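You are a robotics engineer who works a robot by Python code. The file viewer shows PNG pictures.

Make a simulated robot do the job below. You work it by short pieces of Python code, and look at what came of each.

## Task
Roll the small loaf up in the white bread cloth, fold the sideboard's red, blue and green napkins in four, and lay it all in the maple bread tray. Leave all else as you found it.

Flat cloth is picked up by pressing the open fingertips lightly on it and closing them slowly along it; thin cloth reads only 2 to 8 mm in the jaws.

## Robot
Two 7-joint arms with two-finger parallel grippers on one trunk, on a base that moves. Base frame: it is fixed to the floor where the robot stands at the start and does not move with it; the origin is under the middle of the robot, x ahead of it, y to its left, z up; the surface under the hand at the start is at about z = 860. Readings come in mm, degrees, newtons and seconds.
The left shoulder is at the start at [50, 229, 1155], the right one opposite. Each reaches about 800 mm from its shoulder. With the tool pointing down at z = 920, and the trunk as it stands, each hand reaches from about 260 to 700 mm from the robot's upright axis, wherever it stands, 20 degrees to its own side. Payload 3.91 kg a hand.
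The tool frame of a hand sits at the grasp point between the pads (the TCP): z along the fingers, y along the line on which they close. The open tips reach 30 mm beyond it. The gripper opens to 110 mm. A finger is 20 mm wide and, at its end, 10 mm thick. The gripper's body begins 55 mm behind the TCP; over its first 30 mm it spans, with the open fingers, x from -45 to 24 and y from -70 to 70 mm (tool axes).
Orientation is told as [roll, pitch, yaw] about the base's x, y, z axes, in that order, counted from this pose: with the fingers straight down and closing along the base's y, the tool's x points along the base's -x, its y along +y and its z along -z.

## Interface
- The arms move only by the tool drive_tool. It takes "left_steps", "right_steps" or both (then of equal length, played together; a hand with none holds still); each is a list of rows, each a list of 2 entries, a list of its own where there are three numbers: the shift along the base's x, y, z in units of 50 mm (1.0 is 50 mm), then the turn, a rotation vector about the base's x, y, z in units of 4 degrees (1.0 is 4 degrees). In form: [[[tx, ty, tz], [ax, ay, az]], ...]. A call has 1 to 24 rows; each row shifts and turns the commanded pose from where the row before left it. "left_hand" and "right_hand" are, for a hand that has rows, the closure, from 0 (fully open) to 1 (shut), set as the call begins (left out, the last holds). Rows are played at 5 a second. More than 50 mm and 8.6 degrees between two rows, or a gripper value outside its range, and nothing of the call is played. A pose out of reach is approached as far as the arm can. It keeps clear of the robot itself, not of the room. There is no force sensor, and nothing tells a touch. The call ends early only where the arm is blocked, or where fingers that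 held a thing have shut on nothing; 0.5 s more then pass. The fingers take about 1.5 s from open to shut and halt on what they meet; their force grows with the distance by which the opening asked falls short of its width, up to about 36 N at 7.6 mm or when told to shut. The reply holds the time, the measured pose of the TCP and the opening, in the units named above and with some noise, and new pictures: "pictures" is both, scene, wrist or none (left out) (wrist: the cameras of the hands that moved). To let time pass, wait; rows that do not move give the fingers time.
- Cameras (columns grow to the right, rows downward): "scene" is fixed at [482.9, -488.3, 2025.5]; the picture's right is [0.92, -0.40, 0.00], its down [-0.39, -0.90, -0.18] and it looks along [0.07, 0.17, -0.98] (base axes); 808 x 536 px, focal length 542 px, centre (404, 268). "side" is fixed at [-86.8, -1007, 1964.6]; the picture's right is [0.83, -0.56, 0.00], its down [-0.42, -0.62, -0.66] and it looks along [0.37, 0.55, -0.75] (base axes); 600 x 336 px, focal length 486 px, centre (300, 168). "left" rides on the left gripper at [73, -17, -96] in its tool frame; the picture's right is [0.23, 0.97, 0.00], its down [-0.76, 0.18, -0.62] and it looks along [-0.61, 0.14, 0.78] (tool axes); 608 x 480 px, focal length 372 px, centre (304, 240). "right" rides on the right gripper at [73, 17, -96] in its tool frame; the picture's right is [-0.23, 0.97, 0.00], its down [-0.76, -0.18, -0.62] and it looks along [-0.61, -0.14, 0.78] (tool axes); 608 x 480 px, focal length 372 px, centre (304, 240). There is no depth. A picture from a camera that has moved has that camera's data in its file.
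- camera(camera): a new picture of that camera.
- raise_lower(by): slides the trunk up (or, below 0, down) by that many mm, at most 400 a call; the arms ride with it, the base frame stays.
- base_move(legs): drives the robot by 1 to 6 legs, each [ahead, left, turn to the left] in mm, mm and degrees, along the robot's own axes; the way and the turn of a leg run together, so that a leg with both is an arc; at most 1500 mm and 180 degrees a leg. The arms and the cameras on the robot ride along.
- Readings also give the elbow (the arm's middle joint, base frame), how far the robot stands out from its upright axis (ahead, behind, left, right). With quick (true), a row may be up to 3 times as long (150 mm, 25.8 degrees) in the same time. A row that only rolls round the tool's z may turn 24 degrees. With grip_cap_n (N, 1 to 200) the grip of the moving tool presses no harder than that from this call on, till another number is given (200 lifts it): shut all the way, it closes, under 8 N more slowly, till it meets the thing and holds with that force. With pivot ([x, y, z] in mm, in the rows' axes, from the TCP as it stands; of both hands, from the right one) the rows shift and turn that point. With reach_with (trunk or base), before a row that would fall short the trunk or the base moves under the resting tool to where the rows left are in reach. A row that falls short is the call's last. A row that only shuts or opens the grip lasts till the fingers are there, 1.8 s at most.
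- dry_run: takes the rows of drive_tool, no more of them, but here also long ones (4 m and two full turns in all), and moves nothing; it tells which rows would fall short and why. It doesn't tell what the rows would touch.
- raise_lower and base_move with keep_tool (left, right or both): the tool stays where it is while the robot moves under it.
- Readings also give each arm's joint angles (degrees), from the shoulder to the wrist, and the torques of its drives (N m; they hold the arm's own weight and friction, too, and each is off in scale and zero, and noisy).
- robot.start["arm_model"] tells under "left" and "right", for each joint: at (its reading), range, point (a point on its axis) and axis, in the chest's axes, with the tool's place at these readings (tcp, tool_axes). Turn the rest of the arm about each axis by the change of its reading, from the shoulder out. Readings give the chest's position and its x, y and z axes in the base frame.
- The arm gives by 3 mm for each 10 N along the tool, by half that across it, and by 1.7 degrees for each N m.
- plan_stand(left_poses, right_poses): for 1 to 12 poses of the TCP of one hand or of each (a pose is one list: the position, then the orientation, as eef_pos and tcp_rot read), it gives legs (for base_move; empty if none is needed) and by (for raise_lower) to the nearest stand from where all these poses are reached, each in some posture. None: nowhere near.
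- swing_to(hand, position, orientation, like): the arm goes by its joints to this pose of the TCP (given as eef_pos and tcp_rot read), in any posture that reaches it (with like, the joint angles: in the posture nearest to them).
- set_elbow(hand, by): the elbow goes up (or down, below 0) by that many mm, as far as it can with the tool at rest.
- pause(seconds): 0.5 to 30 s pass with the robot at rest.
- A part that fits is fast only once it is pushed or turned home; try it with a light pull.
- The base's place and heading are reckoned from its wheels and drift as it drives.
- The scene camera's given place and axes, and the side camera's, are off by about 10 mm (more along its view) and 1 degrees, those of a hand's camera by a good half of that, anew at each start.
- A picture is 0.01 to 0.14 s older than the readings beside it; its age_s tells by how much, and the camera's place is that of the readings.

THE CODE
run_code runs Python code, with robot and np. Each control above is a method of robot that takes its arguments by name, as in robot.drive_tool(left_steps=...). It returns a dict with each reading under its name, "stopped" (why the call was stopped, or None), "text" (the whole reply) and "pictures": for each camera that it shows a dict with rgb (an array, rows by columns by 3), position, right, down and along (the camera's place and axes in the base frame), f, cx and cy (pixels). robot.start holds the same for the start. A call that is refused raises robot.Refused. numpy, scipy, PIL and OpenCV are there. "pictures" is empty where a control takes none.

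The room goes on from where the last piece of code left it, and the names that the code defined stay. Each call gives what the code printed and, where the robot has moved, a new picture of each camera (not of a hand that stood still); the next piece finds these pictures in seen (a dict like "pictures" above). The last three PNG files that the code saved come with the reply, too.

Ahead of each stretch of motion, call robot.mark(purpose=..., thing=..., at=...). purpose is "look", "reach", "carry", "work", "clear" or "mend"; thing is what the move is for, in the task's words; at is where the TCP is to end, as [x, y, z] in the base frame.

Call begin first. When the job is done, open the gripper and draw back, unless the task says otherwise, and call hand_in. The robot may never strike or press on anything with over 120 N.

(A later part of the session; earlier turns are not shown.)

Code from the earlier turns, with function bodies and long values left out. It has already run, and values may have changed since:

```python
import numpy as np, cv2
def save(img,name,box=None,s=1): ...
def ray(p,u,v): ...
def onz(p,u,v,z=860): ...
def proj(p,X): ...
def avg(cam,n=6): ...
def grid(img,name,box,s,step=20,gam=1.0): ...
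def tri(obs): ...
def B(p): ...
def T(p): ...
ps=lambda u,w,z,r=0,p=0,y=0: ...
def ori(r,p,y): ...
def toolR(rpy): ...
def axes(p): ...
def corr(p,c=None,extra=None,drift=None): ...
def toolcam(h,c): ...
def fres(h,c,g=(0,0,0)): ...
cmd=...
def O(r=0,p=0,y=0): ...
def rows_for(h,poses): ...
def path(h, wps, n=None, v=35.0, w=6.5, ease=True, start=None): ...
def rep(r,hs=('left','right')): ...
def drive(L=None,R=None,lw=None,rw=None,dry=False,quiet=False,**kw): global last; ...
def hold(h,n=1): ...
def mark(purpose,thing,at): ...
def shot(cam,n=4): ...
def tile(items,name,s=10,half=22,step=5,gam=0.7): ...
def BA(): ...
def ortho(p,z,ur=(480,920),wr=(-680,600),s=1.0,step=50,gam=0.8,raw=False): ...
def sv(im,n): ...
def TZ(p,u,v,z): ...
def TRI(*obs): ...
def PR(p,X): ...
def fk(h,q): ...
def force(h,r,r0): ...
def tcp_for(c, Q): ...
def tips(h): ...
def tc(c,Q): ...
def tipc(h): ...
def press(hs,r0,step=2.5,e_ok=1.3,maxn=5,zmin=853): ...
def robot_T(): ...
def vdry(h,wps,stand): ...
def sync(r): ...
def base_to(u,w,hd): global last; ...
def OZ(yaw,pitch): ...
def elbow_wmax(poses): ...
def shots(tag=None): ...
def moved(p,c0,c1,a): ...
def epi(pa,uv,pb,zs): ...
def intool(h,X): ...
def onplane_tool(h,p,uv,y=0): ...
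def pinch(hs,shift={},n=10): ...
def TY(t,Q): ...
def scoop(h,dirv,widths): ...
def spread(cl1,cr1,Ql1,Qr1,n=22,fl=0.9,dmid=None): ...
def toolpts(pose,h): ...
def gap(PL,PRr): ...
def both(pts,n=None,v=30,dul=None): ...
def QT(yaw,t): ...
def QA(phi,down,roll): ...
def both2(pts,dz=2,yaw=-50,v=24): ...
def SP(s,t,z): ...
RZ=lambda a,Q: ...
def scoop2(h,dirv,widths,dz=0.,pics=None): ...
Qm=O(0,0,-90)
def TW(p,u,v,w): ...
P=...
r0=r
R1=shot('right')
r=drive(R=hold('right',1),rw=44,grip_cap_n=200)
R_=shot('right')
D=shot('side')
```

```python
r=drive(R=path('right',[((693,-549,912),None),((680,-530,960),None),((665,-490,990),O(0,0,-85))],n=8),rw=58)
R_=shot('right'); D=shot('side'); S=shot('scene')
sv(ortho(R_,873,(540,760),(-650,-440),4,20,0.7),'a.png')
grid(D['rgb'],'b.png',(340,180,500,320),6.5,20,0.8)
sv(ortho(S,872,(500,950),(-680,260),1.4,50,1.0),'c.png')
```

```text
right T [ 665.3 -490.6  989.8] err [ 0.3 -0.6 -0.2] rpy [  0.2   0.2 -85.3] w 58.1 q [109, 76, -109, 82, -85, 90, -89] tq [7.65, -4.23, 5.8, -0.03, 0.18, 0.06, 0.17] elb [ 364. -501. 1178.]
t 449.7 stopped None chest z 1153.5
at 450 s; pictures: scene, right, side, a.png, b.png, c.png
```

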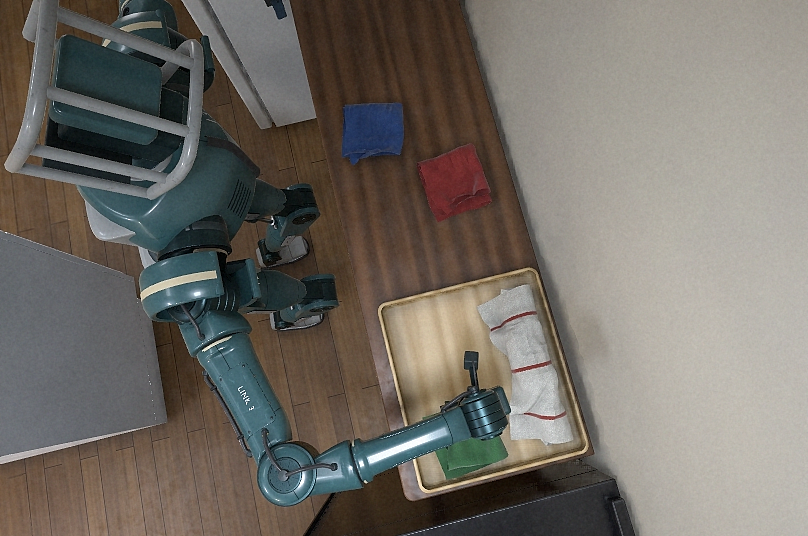

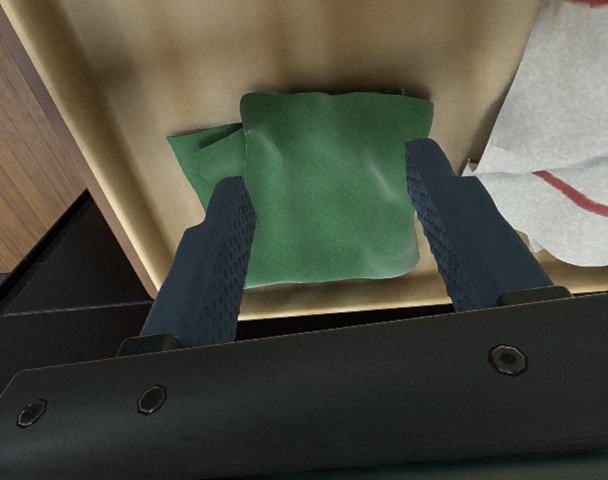

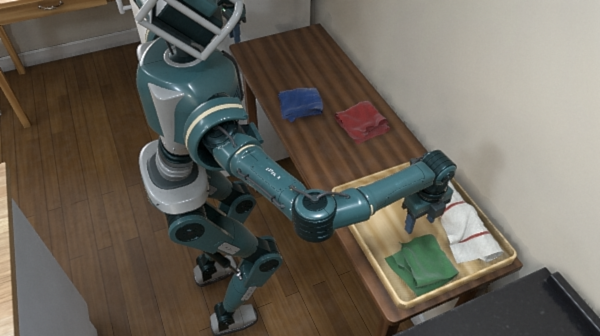

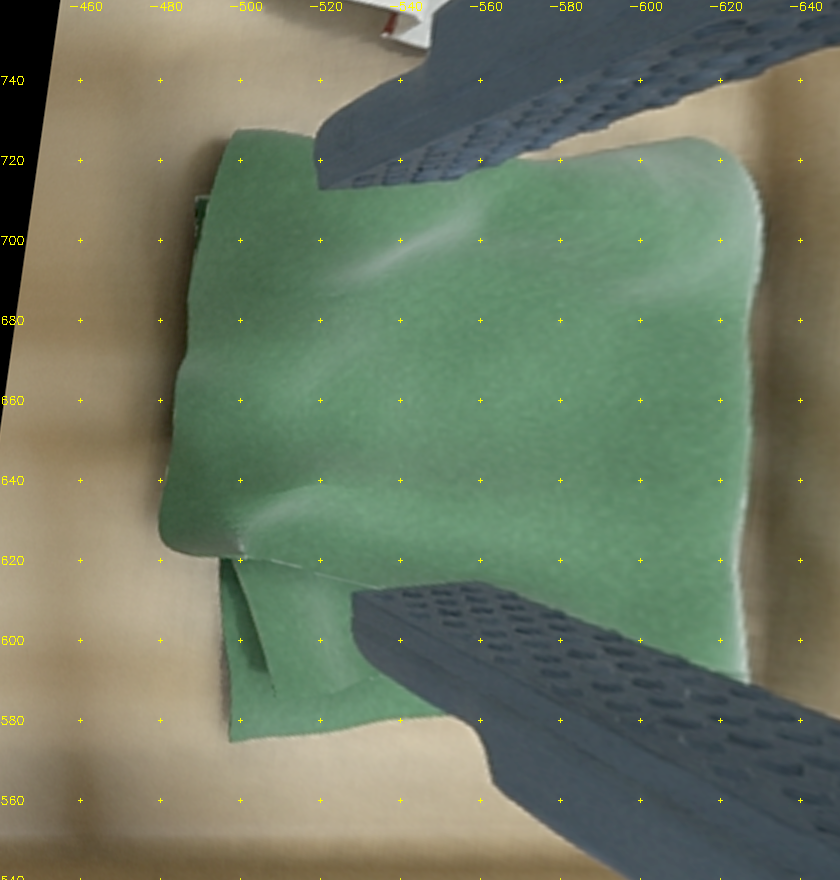

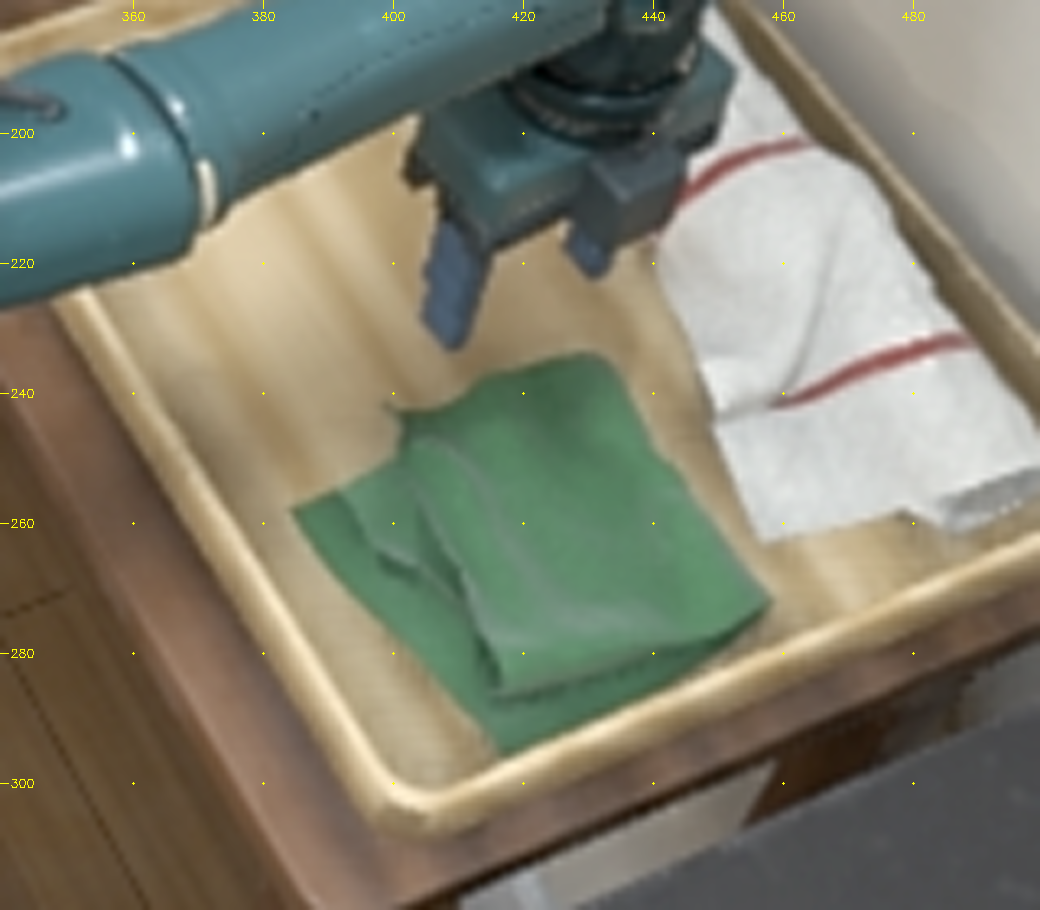

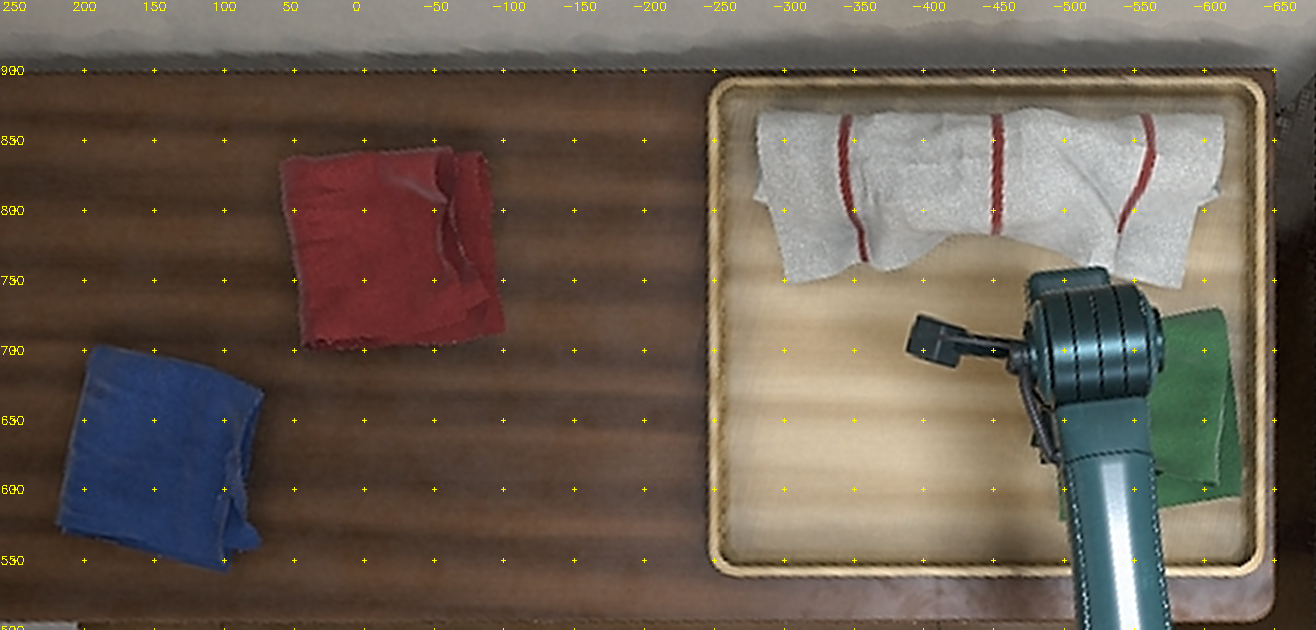

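```python
R_=shot('right',8); D=shot('side',8)
grid(R_['rgb'],'a.png',(150,70,330,220),6,10,0.6)
grid(R1['rgb'],'b.png',(0,0,200,200),5,20,0.6)
grid(D['rgb'],'c.png',(378,228,440,292),15,5,0.8)
```

```text
at 450 s; pictures: a.png, b.png, c.png
```

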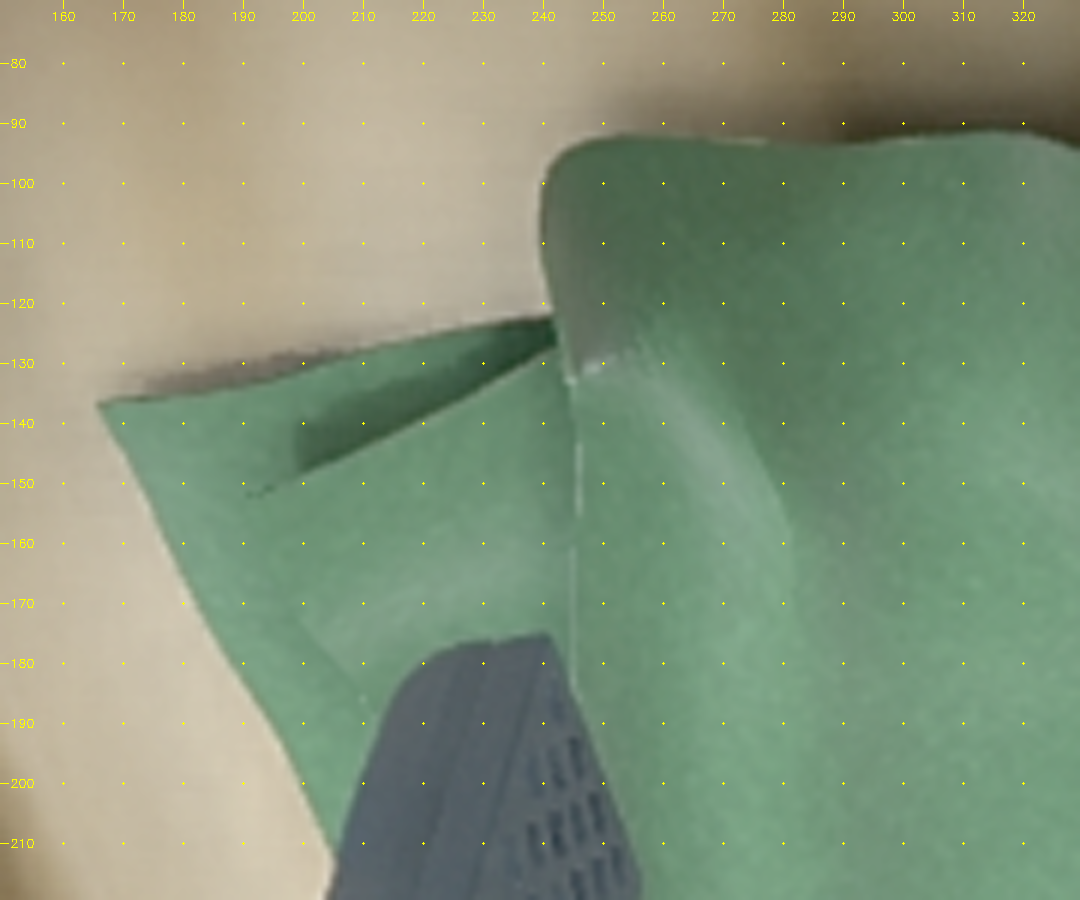

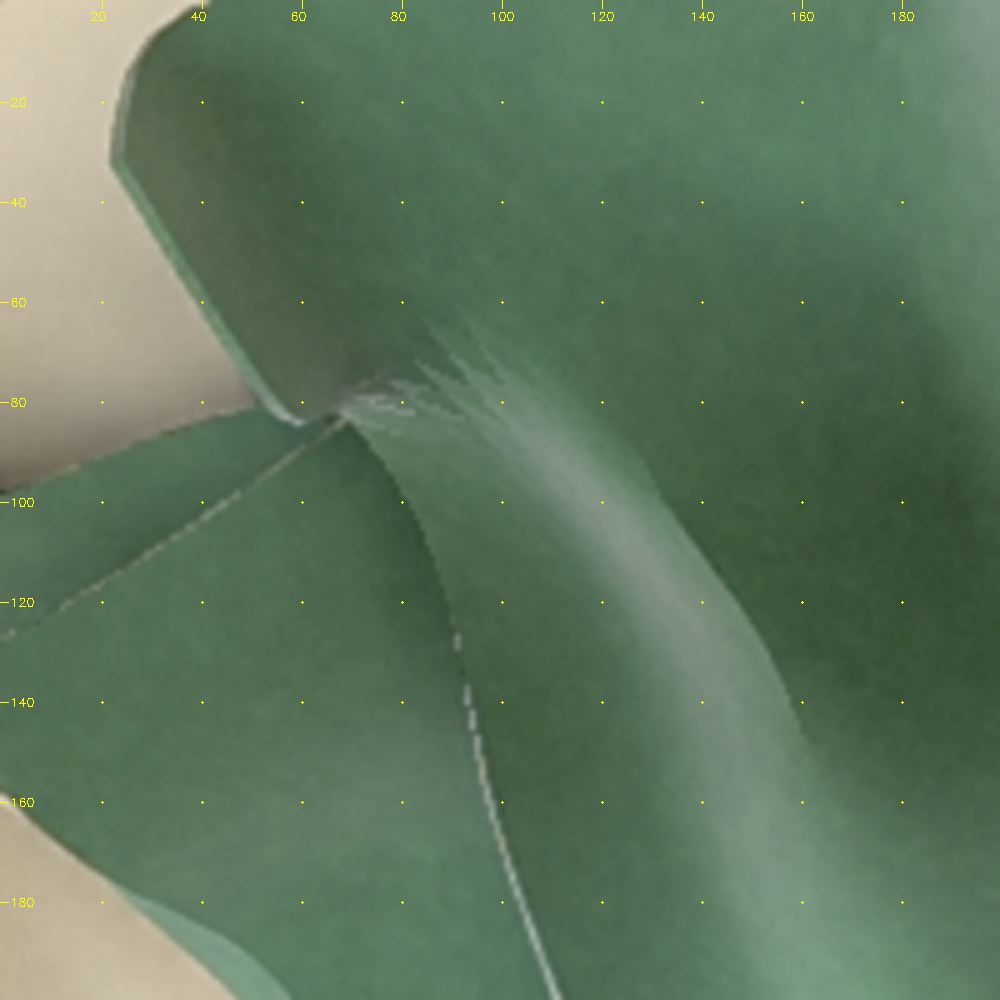

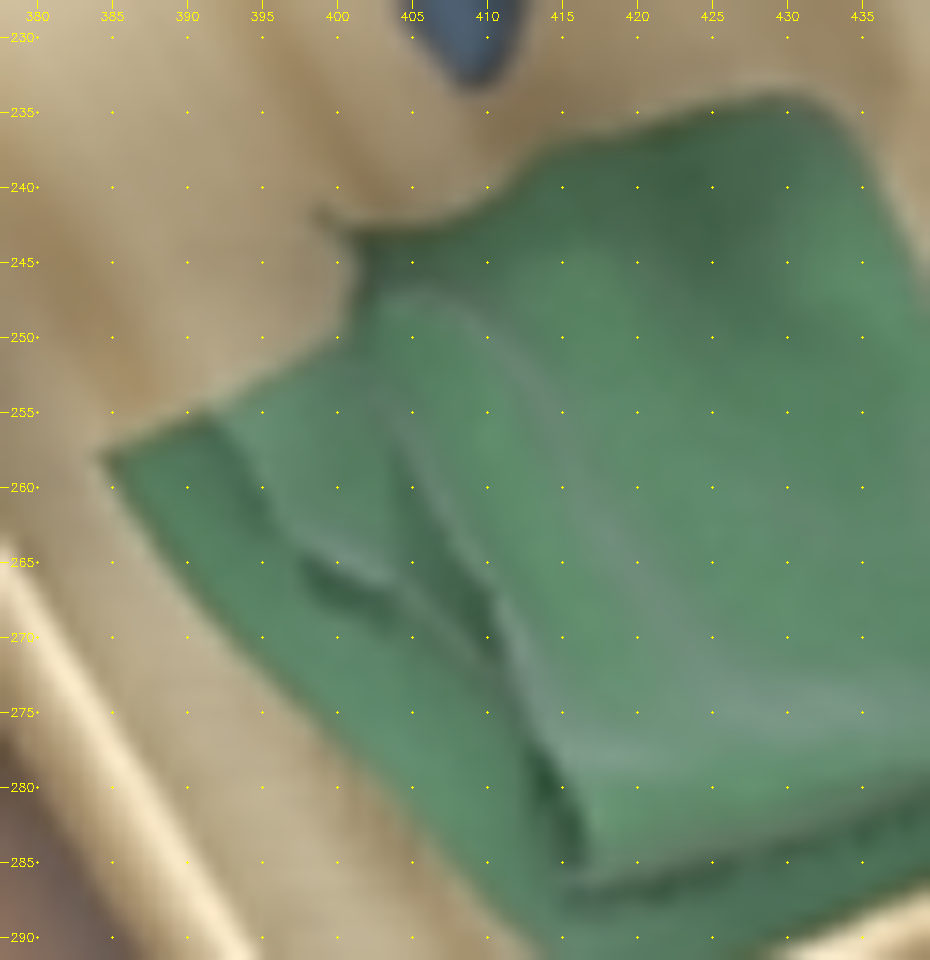

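```python
print('tip',TRI((R_,(241,97)),(D,(398.5,241.5))))
print('kink',TRI((R_,(245,132)),(D,(401.5,250))))
print('bottom corner',TRI((R_,(166,137)),(D,(383.5,258))))
print('L3 corner',TRI((R_,(189,153)),(D,(391,255.5))))
print('top right corner',TRI((R_,(246,287)),(D,(415.5,286))))
print('spine left',TRI((R_,(434,103)),(D,(431,234))))
print('R1 tip',[TZ(R1,22,31,z).round(1) for z in (880,890,900,910)])
print('R1 flap',[TZ(R1,58,84,z).round(1) for z in (880,890,900,910)])
print('R1 kink',[TZ(R1,68,82,z).round(1) for z in (880,890,900)])
print('now tip',[TZ(R_,241,97,z).round(1) for z in (880,890,900,910)])
print('side tip',[TZ(D,398.5,241.5,z).round(1) for z in (880,890,900,910)])
```

```text
tip (array([ 628.2, -477.2,  890. ]), [array([2.4, 1.6]), array([-0.5, -0.1])])
kink (array([ 624.7, -498.6,  882.6]), [array([3.3, 2. ]), array([-0.8, -0.2])])
bottom corner (array([ 575.2, -497.6,  873.7]), [array([0.6, 0.4]), array([-0.1, -0.1])])
L3 corner (array([ 590.6, -504.2,  886.2]), [array([1.6, 1. ]), array([-0.4, -0.1])])
top right corner (array([ 599. , -605.4,  893.5]), [array([-0.2, -0.1]), array([0.1, 0. ])])
spine left (array([ 721.7, -492.1,  889.9]), [array([-2.2, -0.7]), array([ 0.4, -0.1])])
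R1 tip [array([ 622.6, -481.4,  880. ]), array([ 629.7, -481.3,  890. ]), array([ 636.7, -481.1,  900. ]), array([ 643.7, -481. ,  910. ])]
R1 flap [array([ 623.5, -495.9,  880. ]), array([ 630.4, -494.5,  890. ]), array([ 637.4, -493.1,  900. ]), array([ 644.4, -491.6,  910. ])]
R1 kink [array([ 626.7, -496.1,  880. ]), array([ 633.4, -494.6,  890. ]), array([ 640.1, -493.2,  900. ])]
now tip [array([ 625.1, -479.2,  880. ]), array([ 627.2, -476.3,  890. ]), array([ 629.3, -473.4,  900. ]), array([ 631.4, -470.5,  910. ])]
side tip [array([ 634.1, -473.2,  880. ]), array([ 629.2, -478.1,  890. ]), array([ 624.3, -483. ,  900. ]), array([ 619.4, -487.9,  910. ])]
at 450 s; pictures: none, as the robot has not moved
```

```python
mark('mend','green napkin',(634,-483,902))
r=drive(R=path('right',[((638,-484,955),Qm),((633,-483,930),None)],n=5),rw=38)
R2=shot('right'); D=shot('side')
grid(R2['rgb'],'a.png',(120,40,520,340),2.7,20,0.6)
sv(ortho(R2,876,(560,740),(-600,-440),5,20,0.65),'b.png')
```

```text
right T [ 633.2 -482.7  929.7] err [ 0.2  0.3 -0.3] rpy [  0.2  -0.1 -90. ] w 37.9 q [104, 82, -111, 91, -88, 82, -81] tq [6.58, -2.23, 5.56, 0.66, 0.03, -0.07, 0.17] elb [ 335. -509. 1161.]
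t 451.2 stopped None chest z 1153.5
at 451 s; pictures: scene, right, side, a.png, b.png
```

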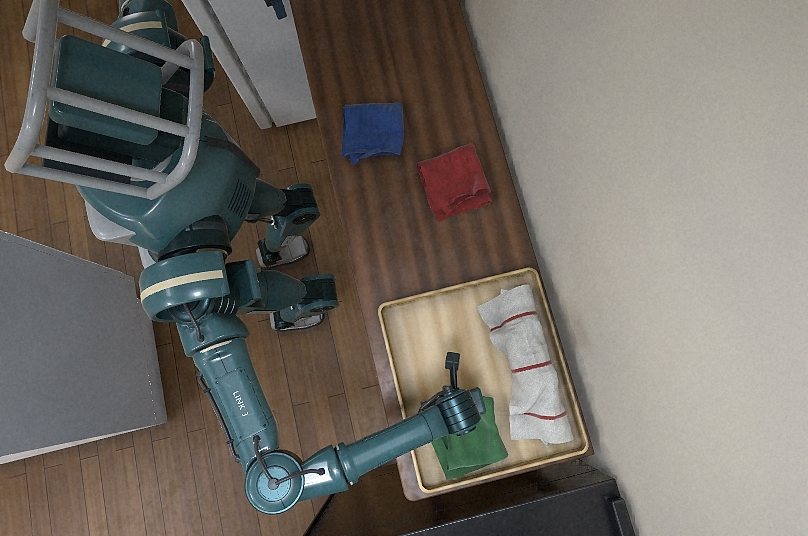

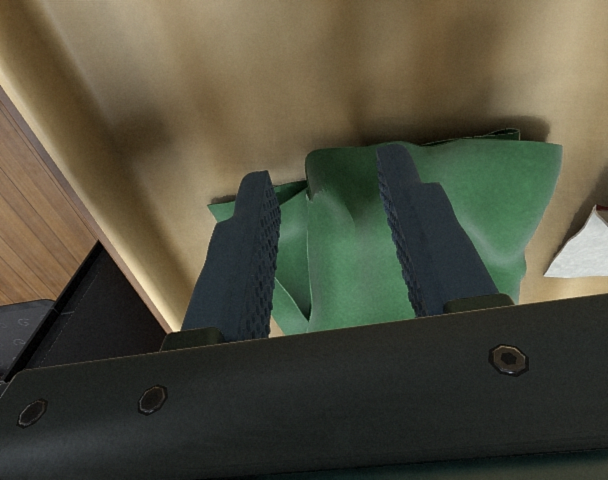

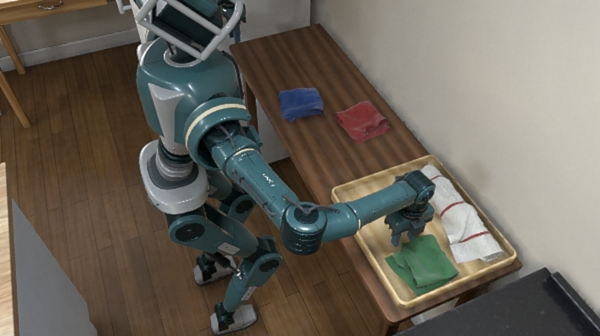

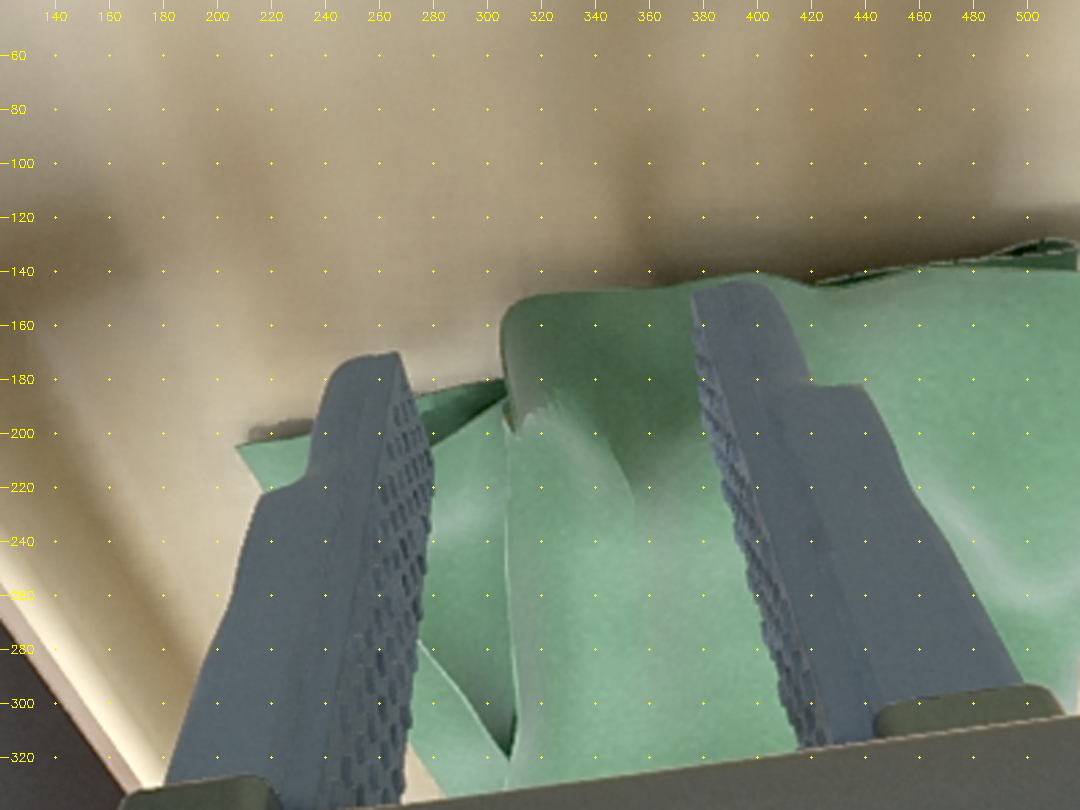

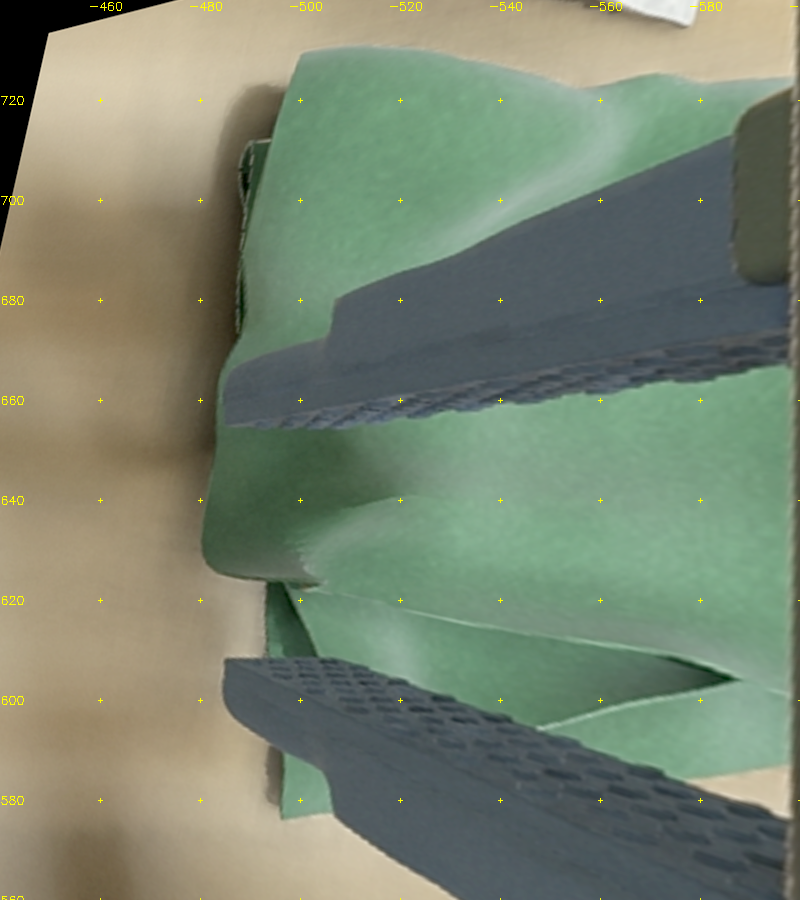

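```python
r=drive(R=path('right',[((633,-482,906),None)],n=3),quiet=True); r0=r
r=press(['right'],r0,step=2.0,e_ok=0.9,maxn=4,zmin=867)
pics=[shot('right',1)['rgb'][:340,60:560]]
r=scoop2('right',(-0.6,0,0),[24,12],dz=0.3,pics=pics)
sv(np.hstack(pics),'a.png')
```

```text
right tip z 874.0 F [-0.5  0.5 -0.4] err [ 0.5 -0.1  0.2]
right tip z 872.0 F [ 1.   0.  -0.8] err [ 0.5 -0.5  0.7]
right tip z 870.0 F [-1.7 -0.2  5. ] err [ 0.7 -0.5  2.3]
24 24.0 [2.4 0.4 2.2] [1.9 0.1 3.2] None
12 11.3 [ 0.7 -0.   2. ] [-0.7 -0.3  5.1] None
at 456 s; pictures: scene, right, side, a.png
```

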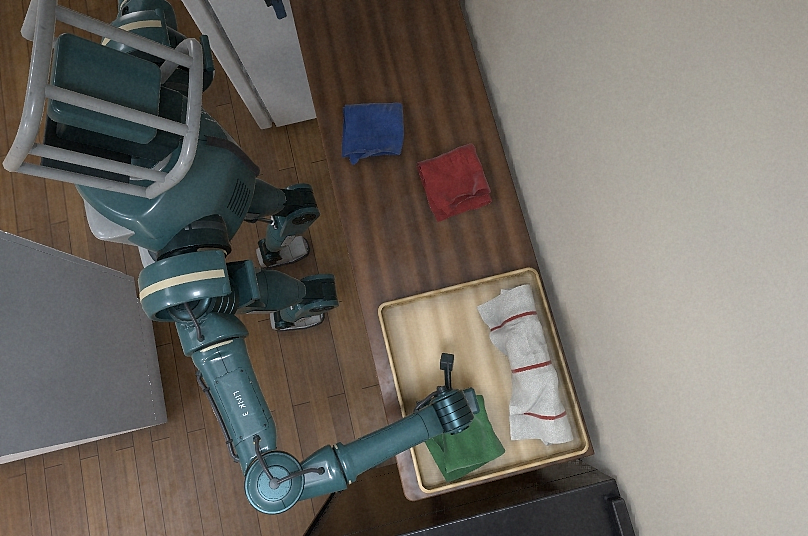

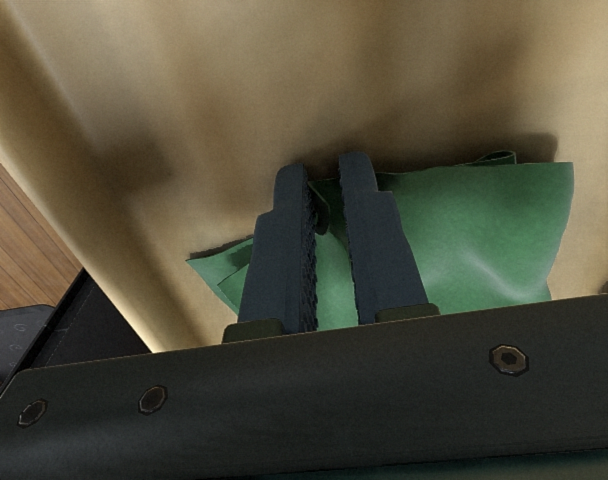

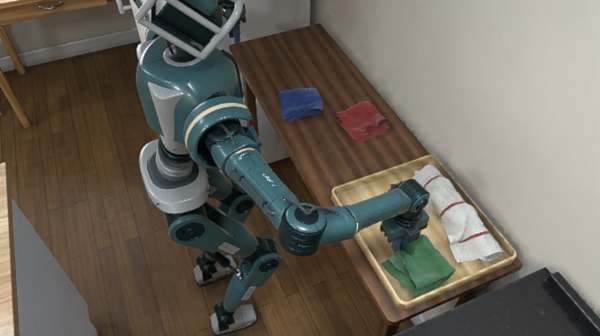

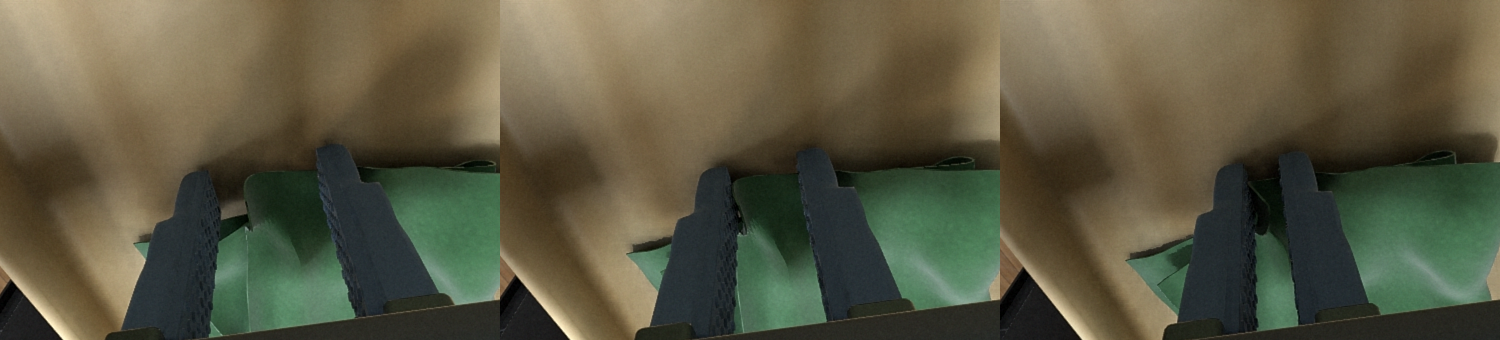

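```python
R3=shot('right',8); D=shot('side',8)
grid(R3['rgb'],'a.png',(170,120,450,340),4,20,0.5)
sv(ortho(R3,874,(540,740),(-600,-440),5,20,0.6),'b.png')
grid(D['rgb'],'c.png',(370,215,470,305),10,10,0.8)
```

```text
at 456 s; pictures: a.png, b.png, c.png
```

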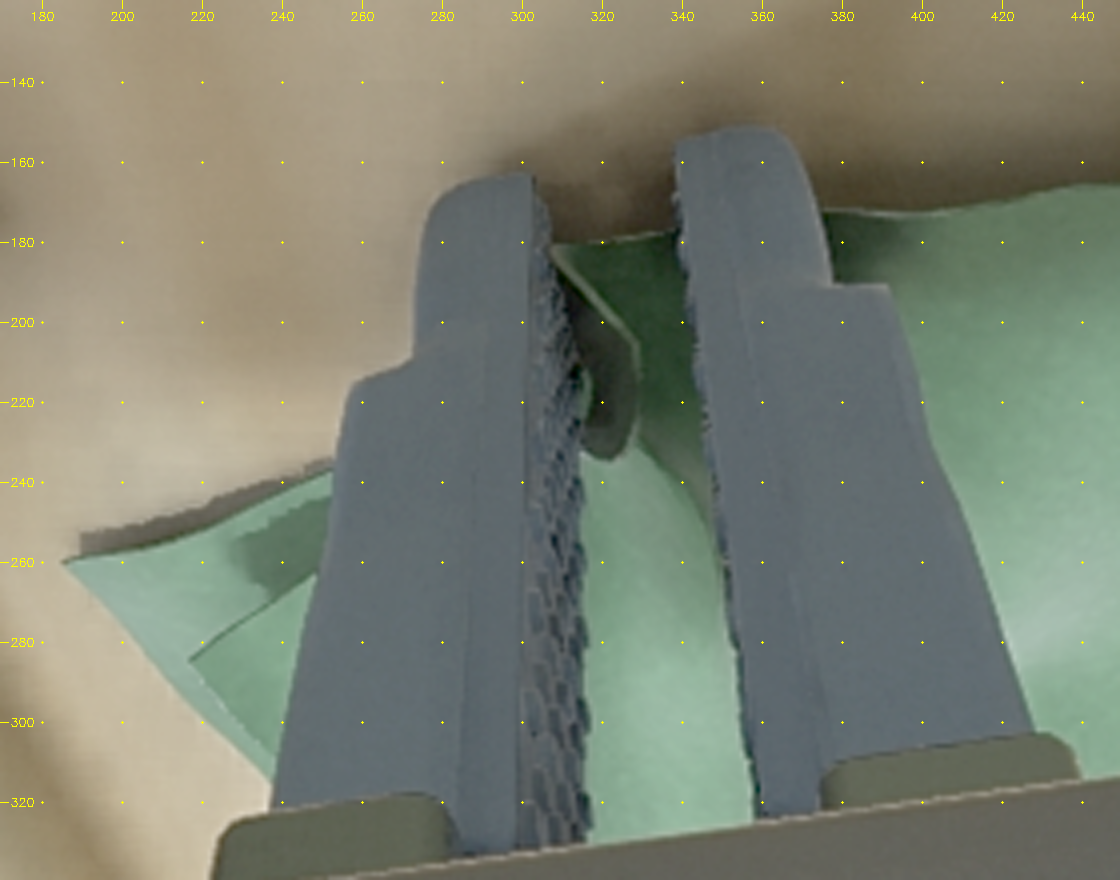

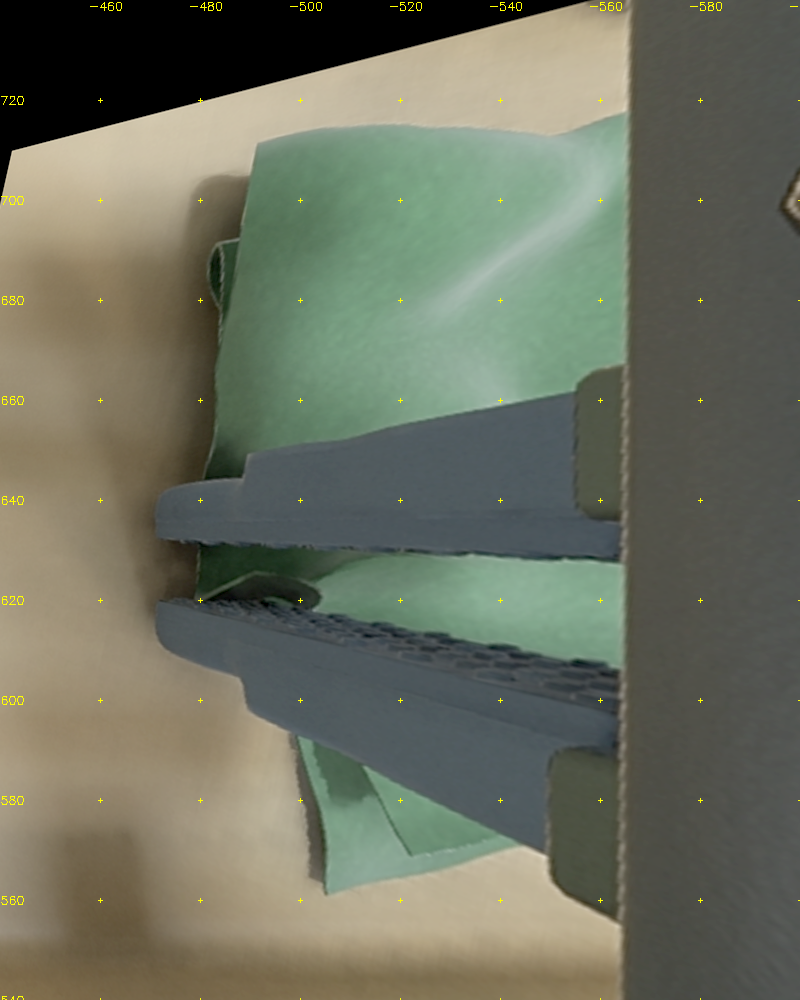

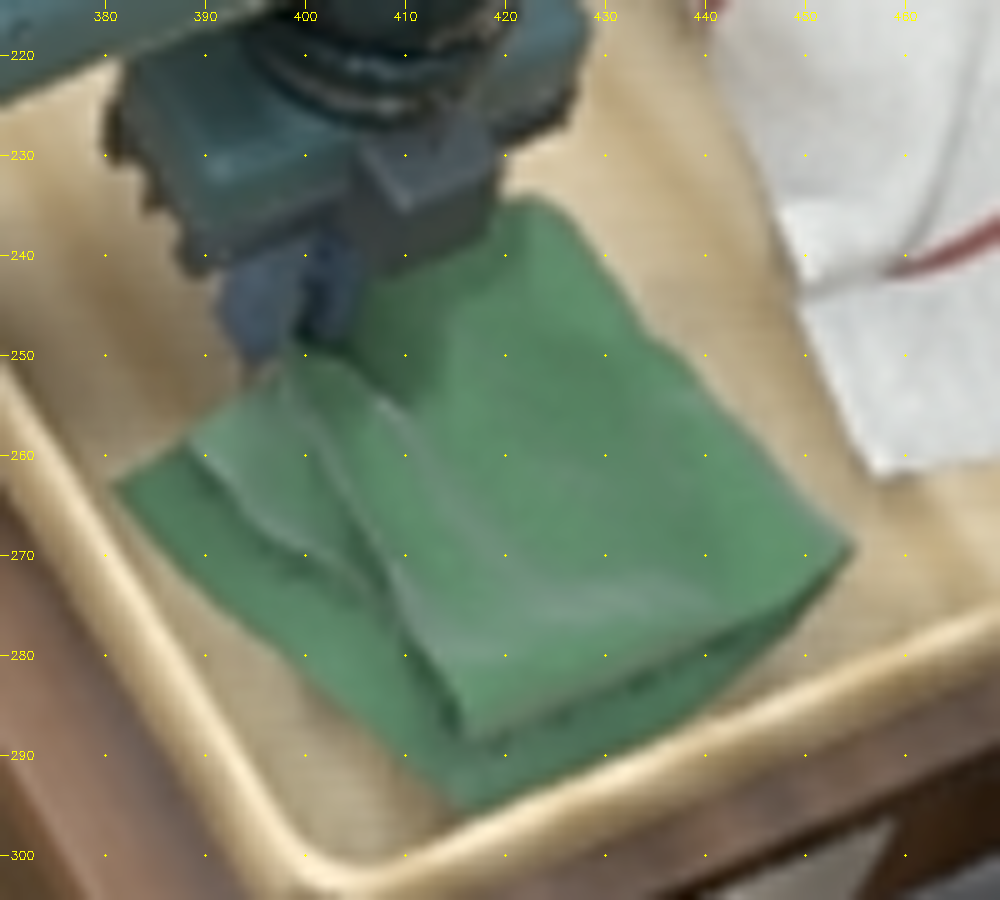

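```python
p=cmd['right'][0].copy()
r=drive(R=path('right',[((p[0]-1,-484,905.5),None)],n=1),quiet=True)
r=drive(R=hold('right',1),rw=0,grip_cap_n=200)
R3=shot('right',4)
grid(R3['rgb'],'a.png',(170,120,450,340),4,20,0.5)
```

```text
right T [ 625.4 -484.1  906.7] err [ 1.1 -0.1  1.2] rpy [  0.1   0.  -89.9] w 1.9 q [102, 83, -114, 92, -89, 78, -81] tq [6.57, -1.64, 5.14, 0.59, -0.02, 0.01, 0.23] elb [ 332. -509. 1160.]
t 456.7 stopped None chest z 1155.9
at 457 s; pictures: scene, right, side, a.png
```

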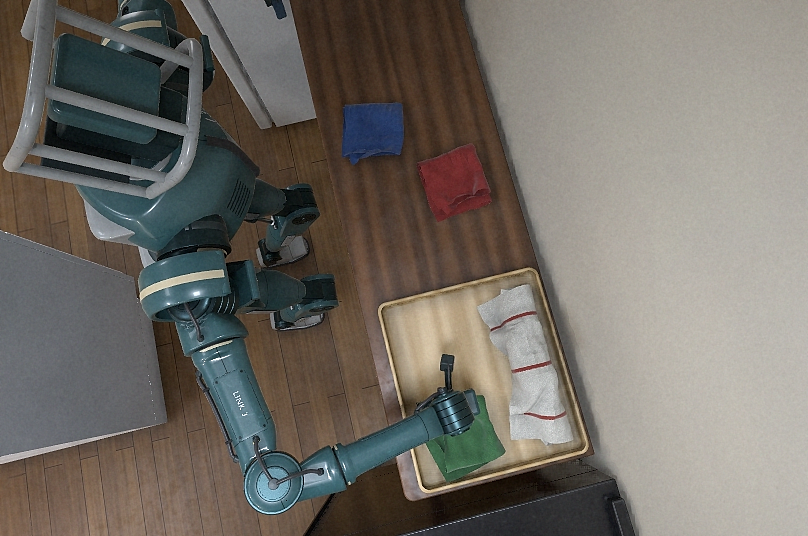

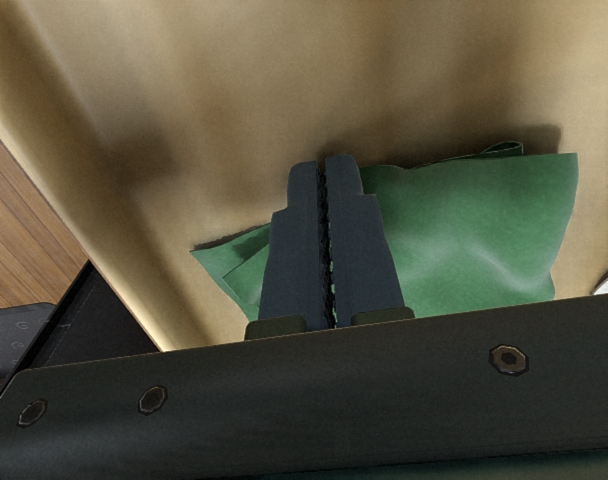

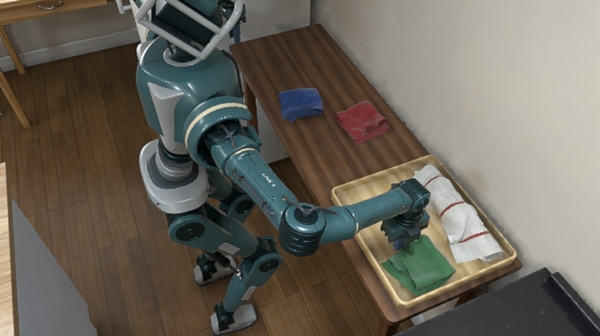

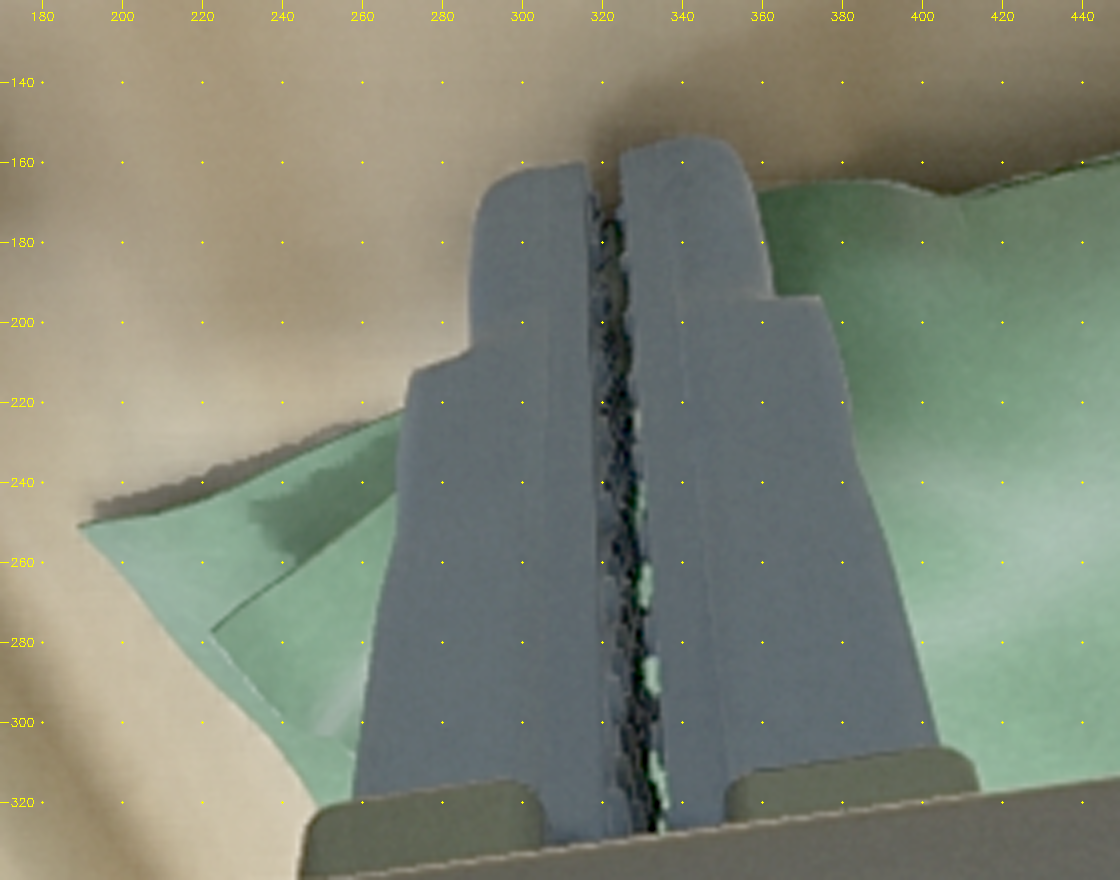

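```python
r=drive(R=path('right',[((620,-486,920),None),((594,-499,920),O(0,0,-84))],n=7))
R3=shot('right',4); D=shot('side',8)
sv(ortho(R3,875,(530,730),(-600,-440),5,20,0.6),'b.png')
grid(D['rgb'],'c.png',(370,215,470,305),10,10,0.8)
```

```text
right T [ 595.3 -499.2  920.5] err [ 1.3 -0.2  0.5] rpy [ -0.1   0.1 -84.2] w 1.7 q [103, 89, -111, 96, -91, 82, -89] tq [4.99, -2.98, 5.64, 0.47, 0.11, 0.11, 0.18] elb [ 299. -514. 1154.]
t 458.6 stopped None chest z 1155.9
at 459 s; pictures: scene, right, side, b.png, c.png
```

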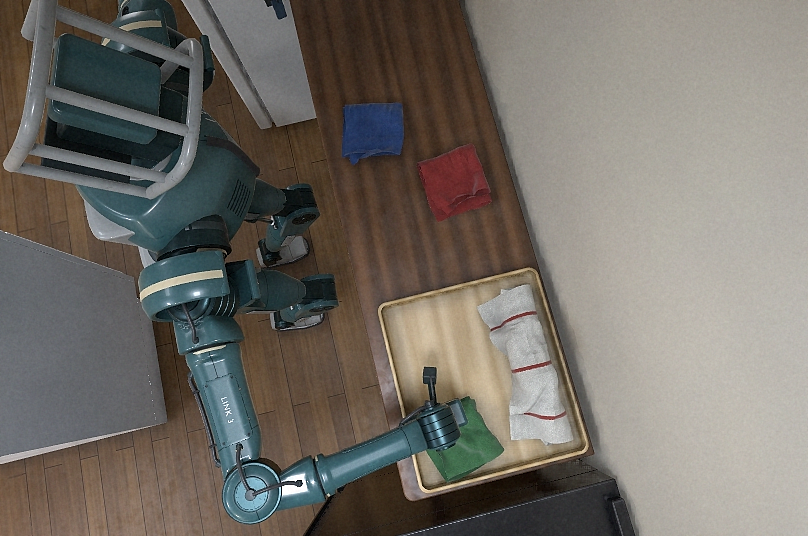

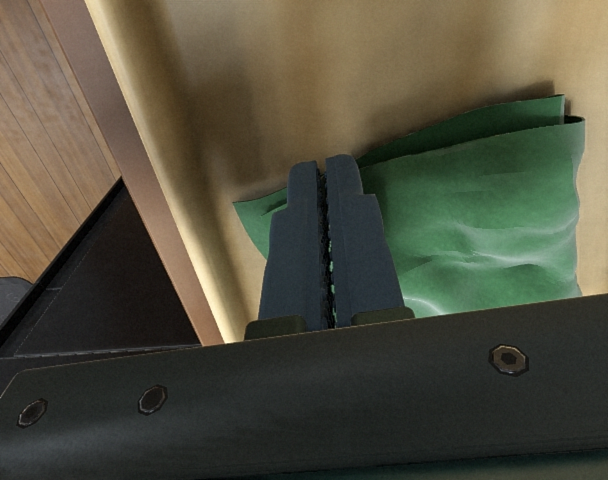

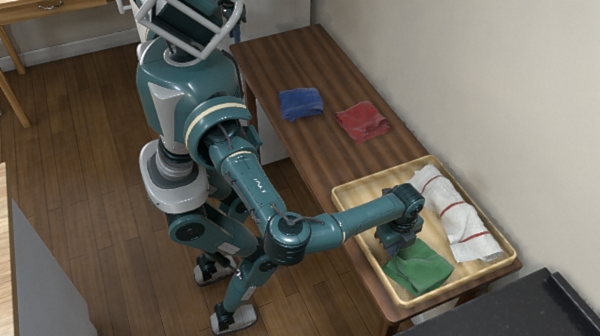

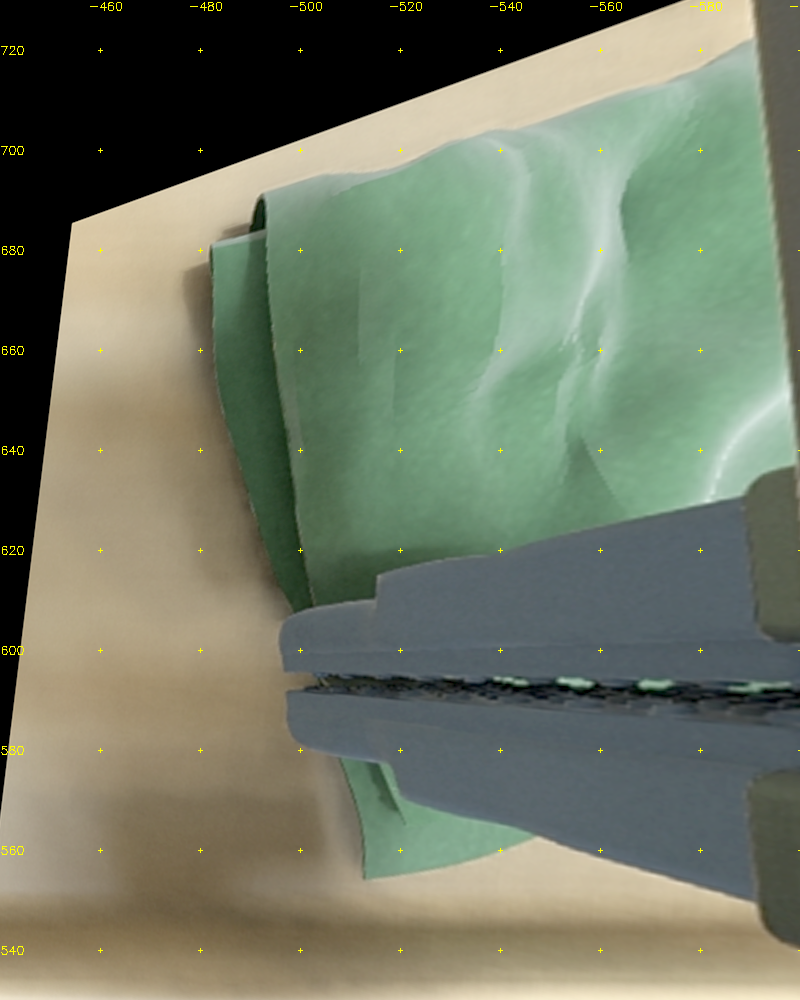

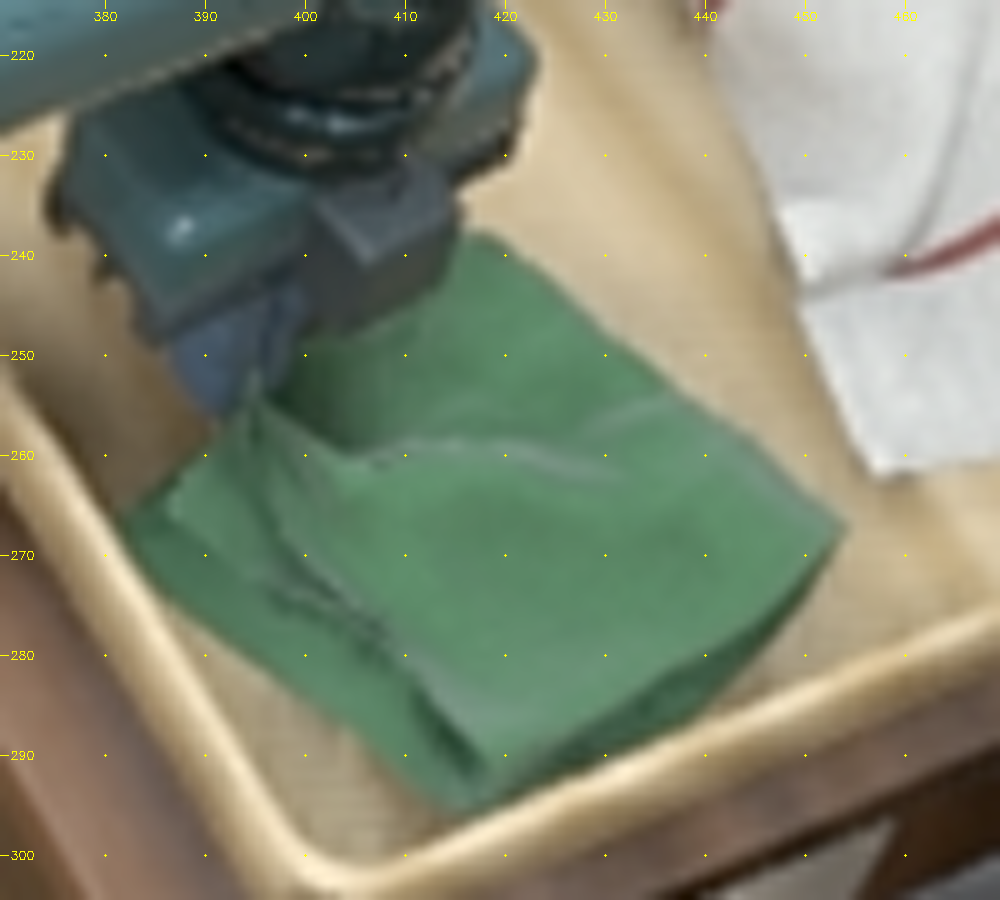

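```python
Qt=RZ(6,TY(-25,Qm))
P=path('right',[tc((584,-504,883),Qt)],n=6)
print(drive(R=P,dry=True))
r=drive(R=P)
mark('clear','green napkin',(600,-450,985))
r=drive(R=hold('right',1),rw=20)
P=path('right',[tc((575,-503,905),Qt),((600,-455,985),O(0,0,-80))],n=8)
r=drive(R=P)
R3=shot('right',6); D=shot('side',8); S=shot('scene',6)
sv(ortho(R3,876,(530,760),(-660,-440),4,20,0.6),'b.png')
grid(D['rgb'],'c.png',(370,215,470,305),10,10,0.8)
```

```text
every row is in reach
right T [ 571.7 -505.6  910.1] err [ 0.3 -0.3 -0.1] rpy [ 25.    0.2 -84. ] w 1.7 q [107, 109, -116, 109, -96, 58, -95] tq [2.21, -3.39, 5.84, 1.18, 0.22, -0.5, 0.14] elb [ 194. -503. 1121.]
t 460.2 stopped None chest z 1154.4
right T [ 572.4 -505.8  910.4] err [ 1.  -0.5  0.2] rpy [ 25.    0.2 -84. ] w 19.7 q [107, 109, -116, 109, -96, 58, -95] tq [1.47, -3.11, 6.12, 1.8, 0.08, -0.35, 0.18] elb [ 194. -503. 1121.]
t 460.8 stopped None chest z 1154.4
right T [ 600.2 -455.7  984.8] err [ 0.2 -0.7 -0.2] rpy [  0.2   0.2 -80.2] w 19.7 q [105, 88, -101, 103, -89, 93, -85] tq [5.29, -2.52, 5.81, 0.85, 0.02, 0.09, 0.22] elb [ 306. -514. 1159.]
t 462.9 stopped None chest z 1154.4
at 463 s; pictures: scene, right, side, b.png, c.png
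```

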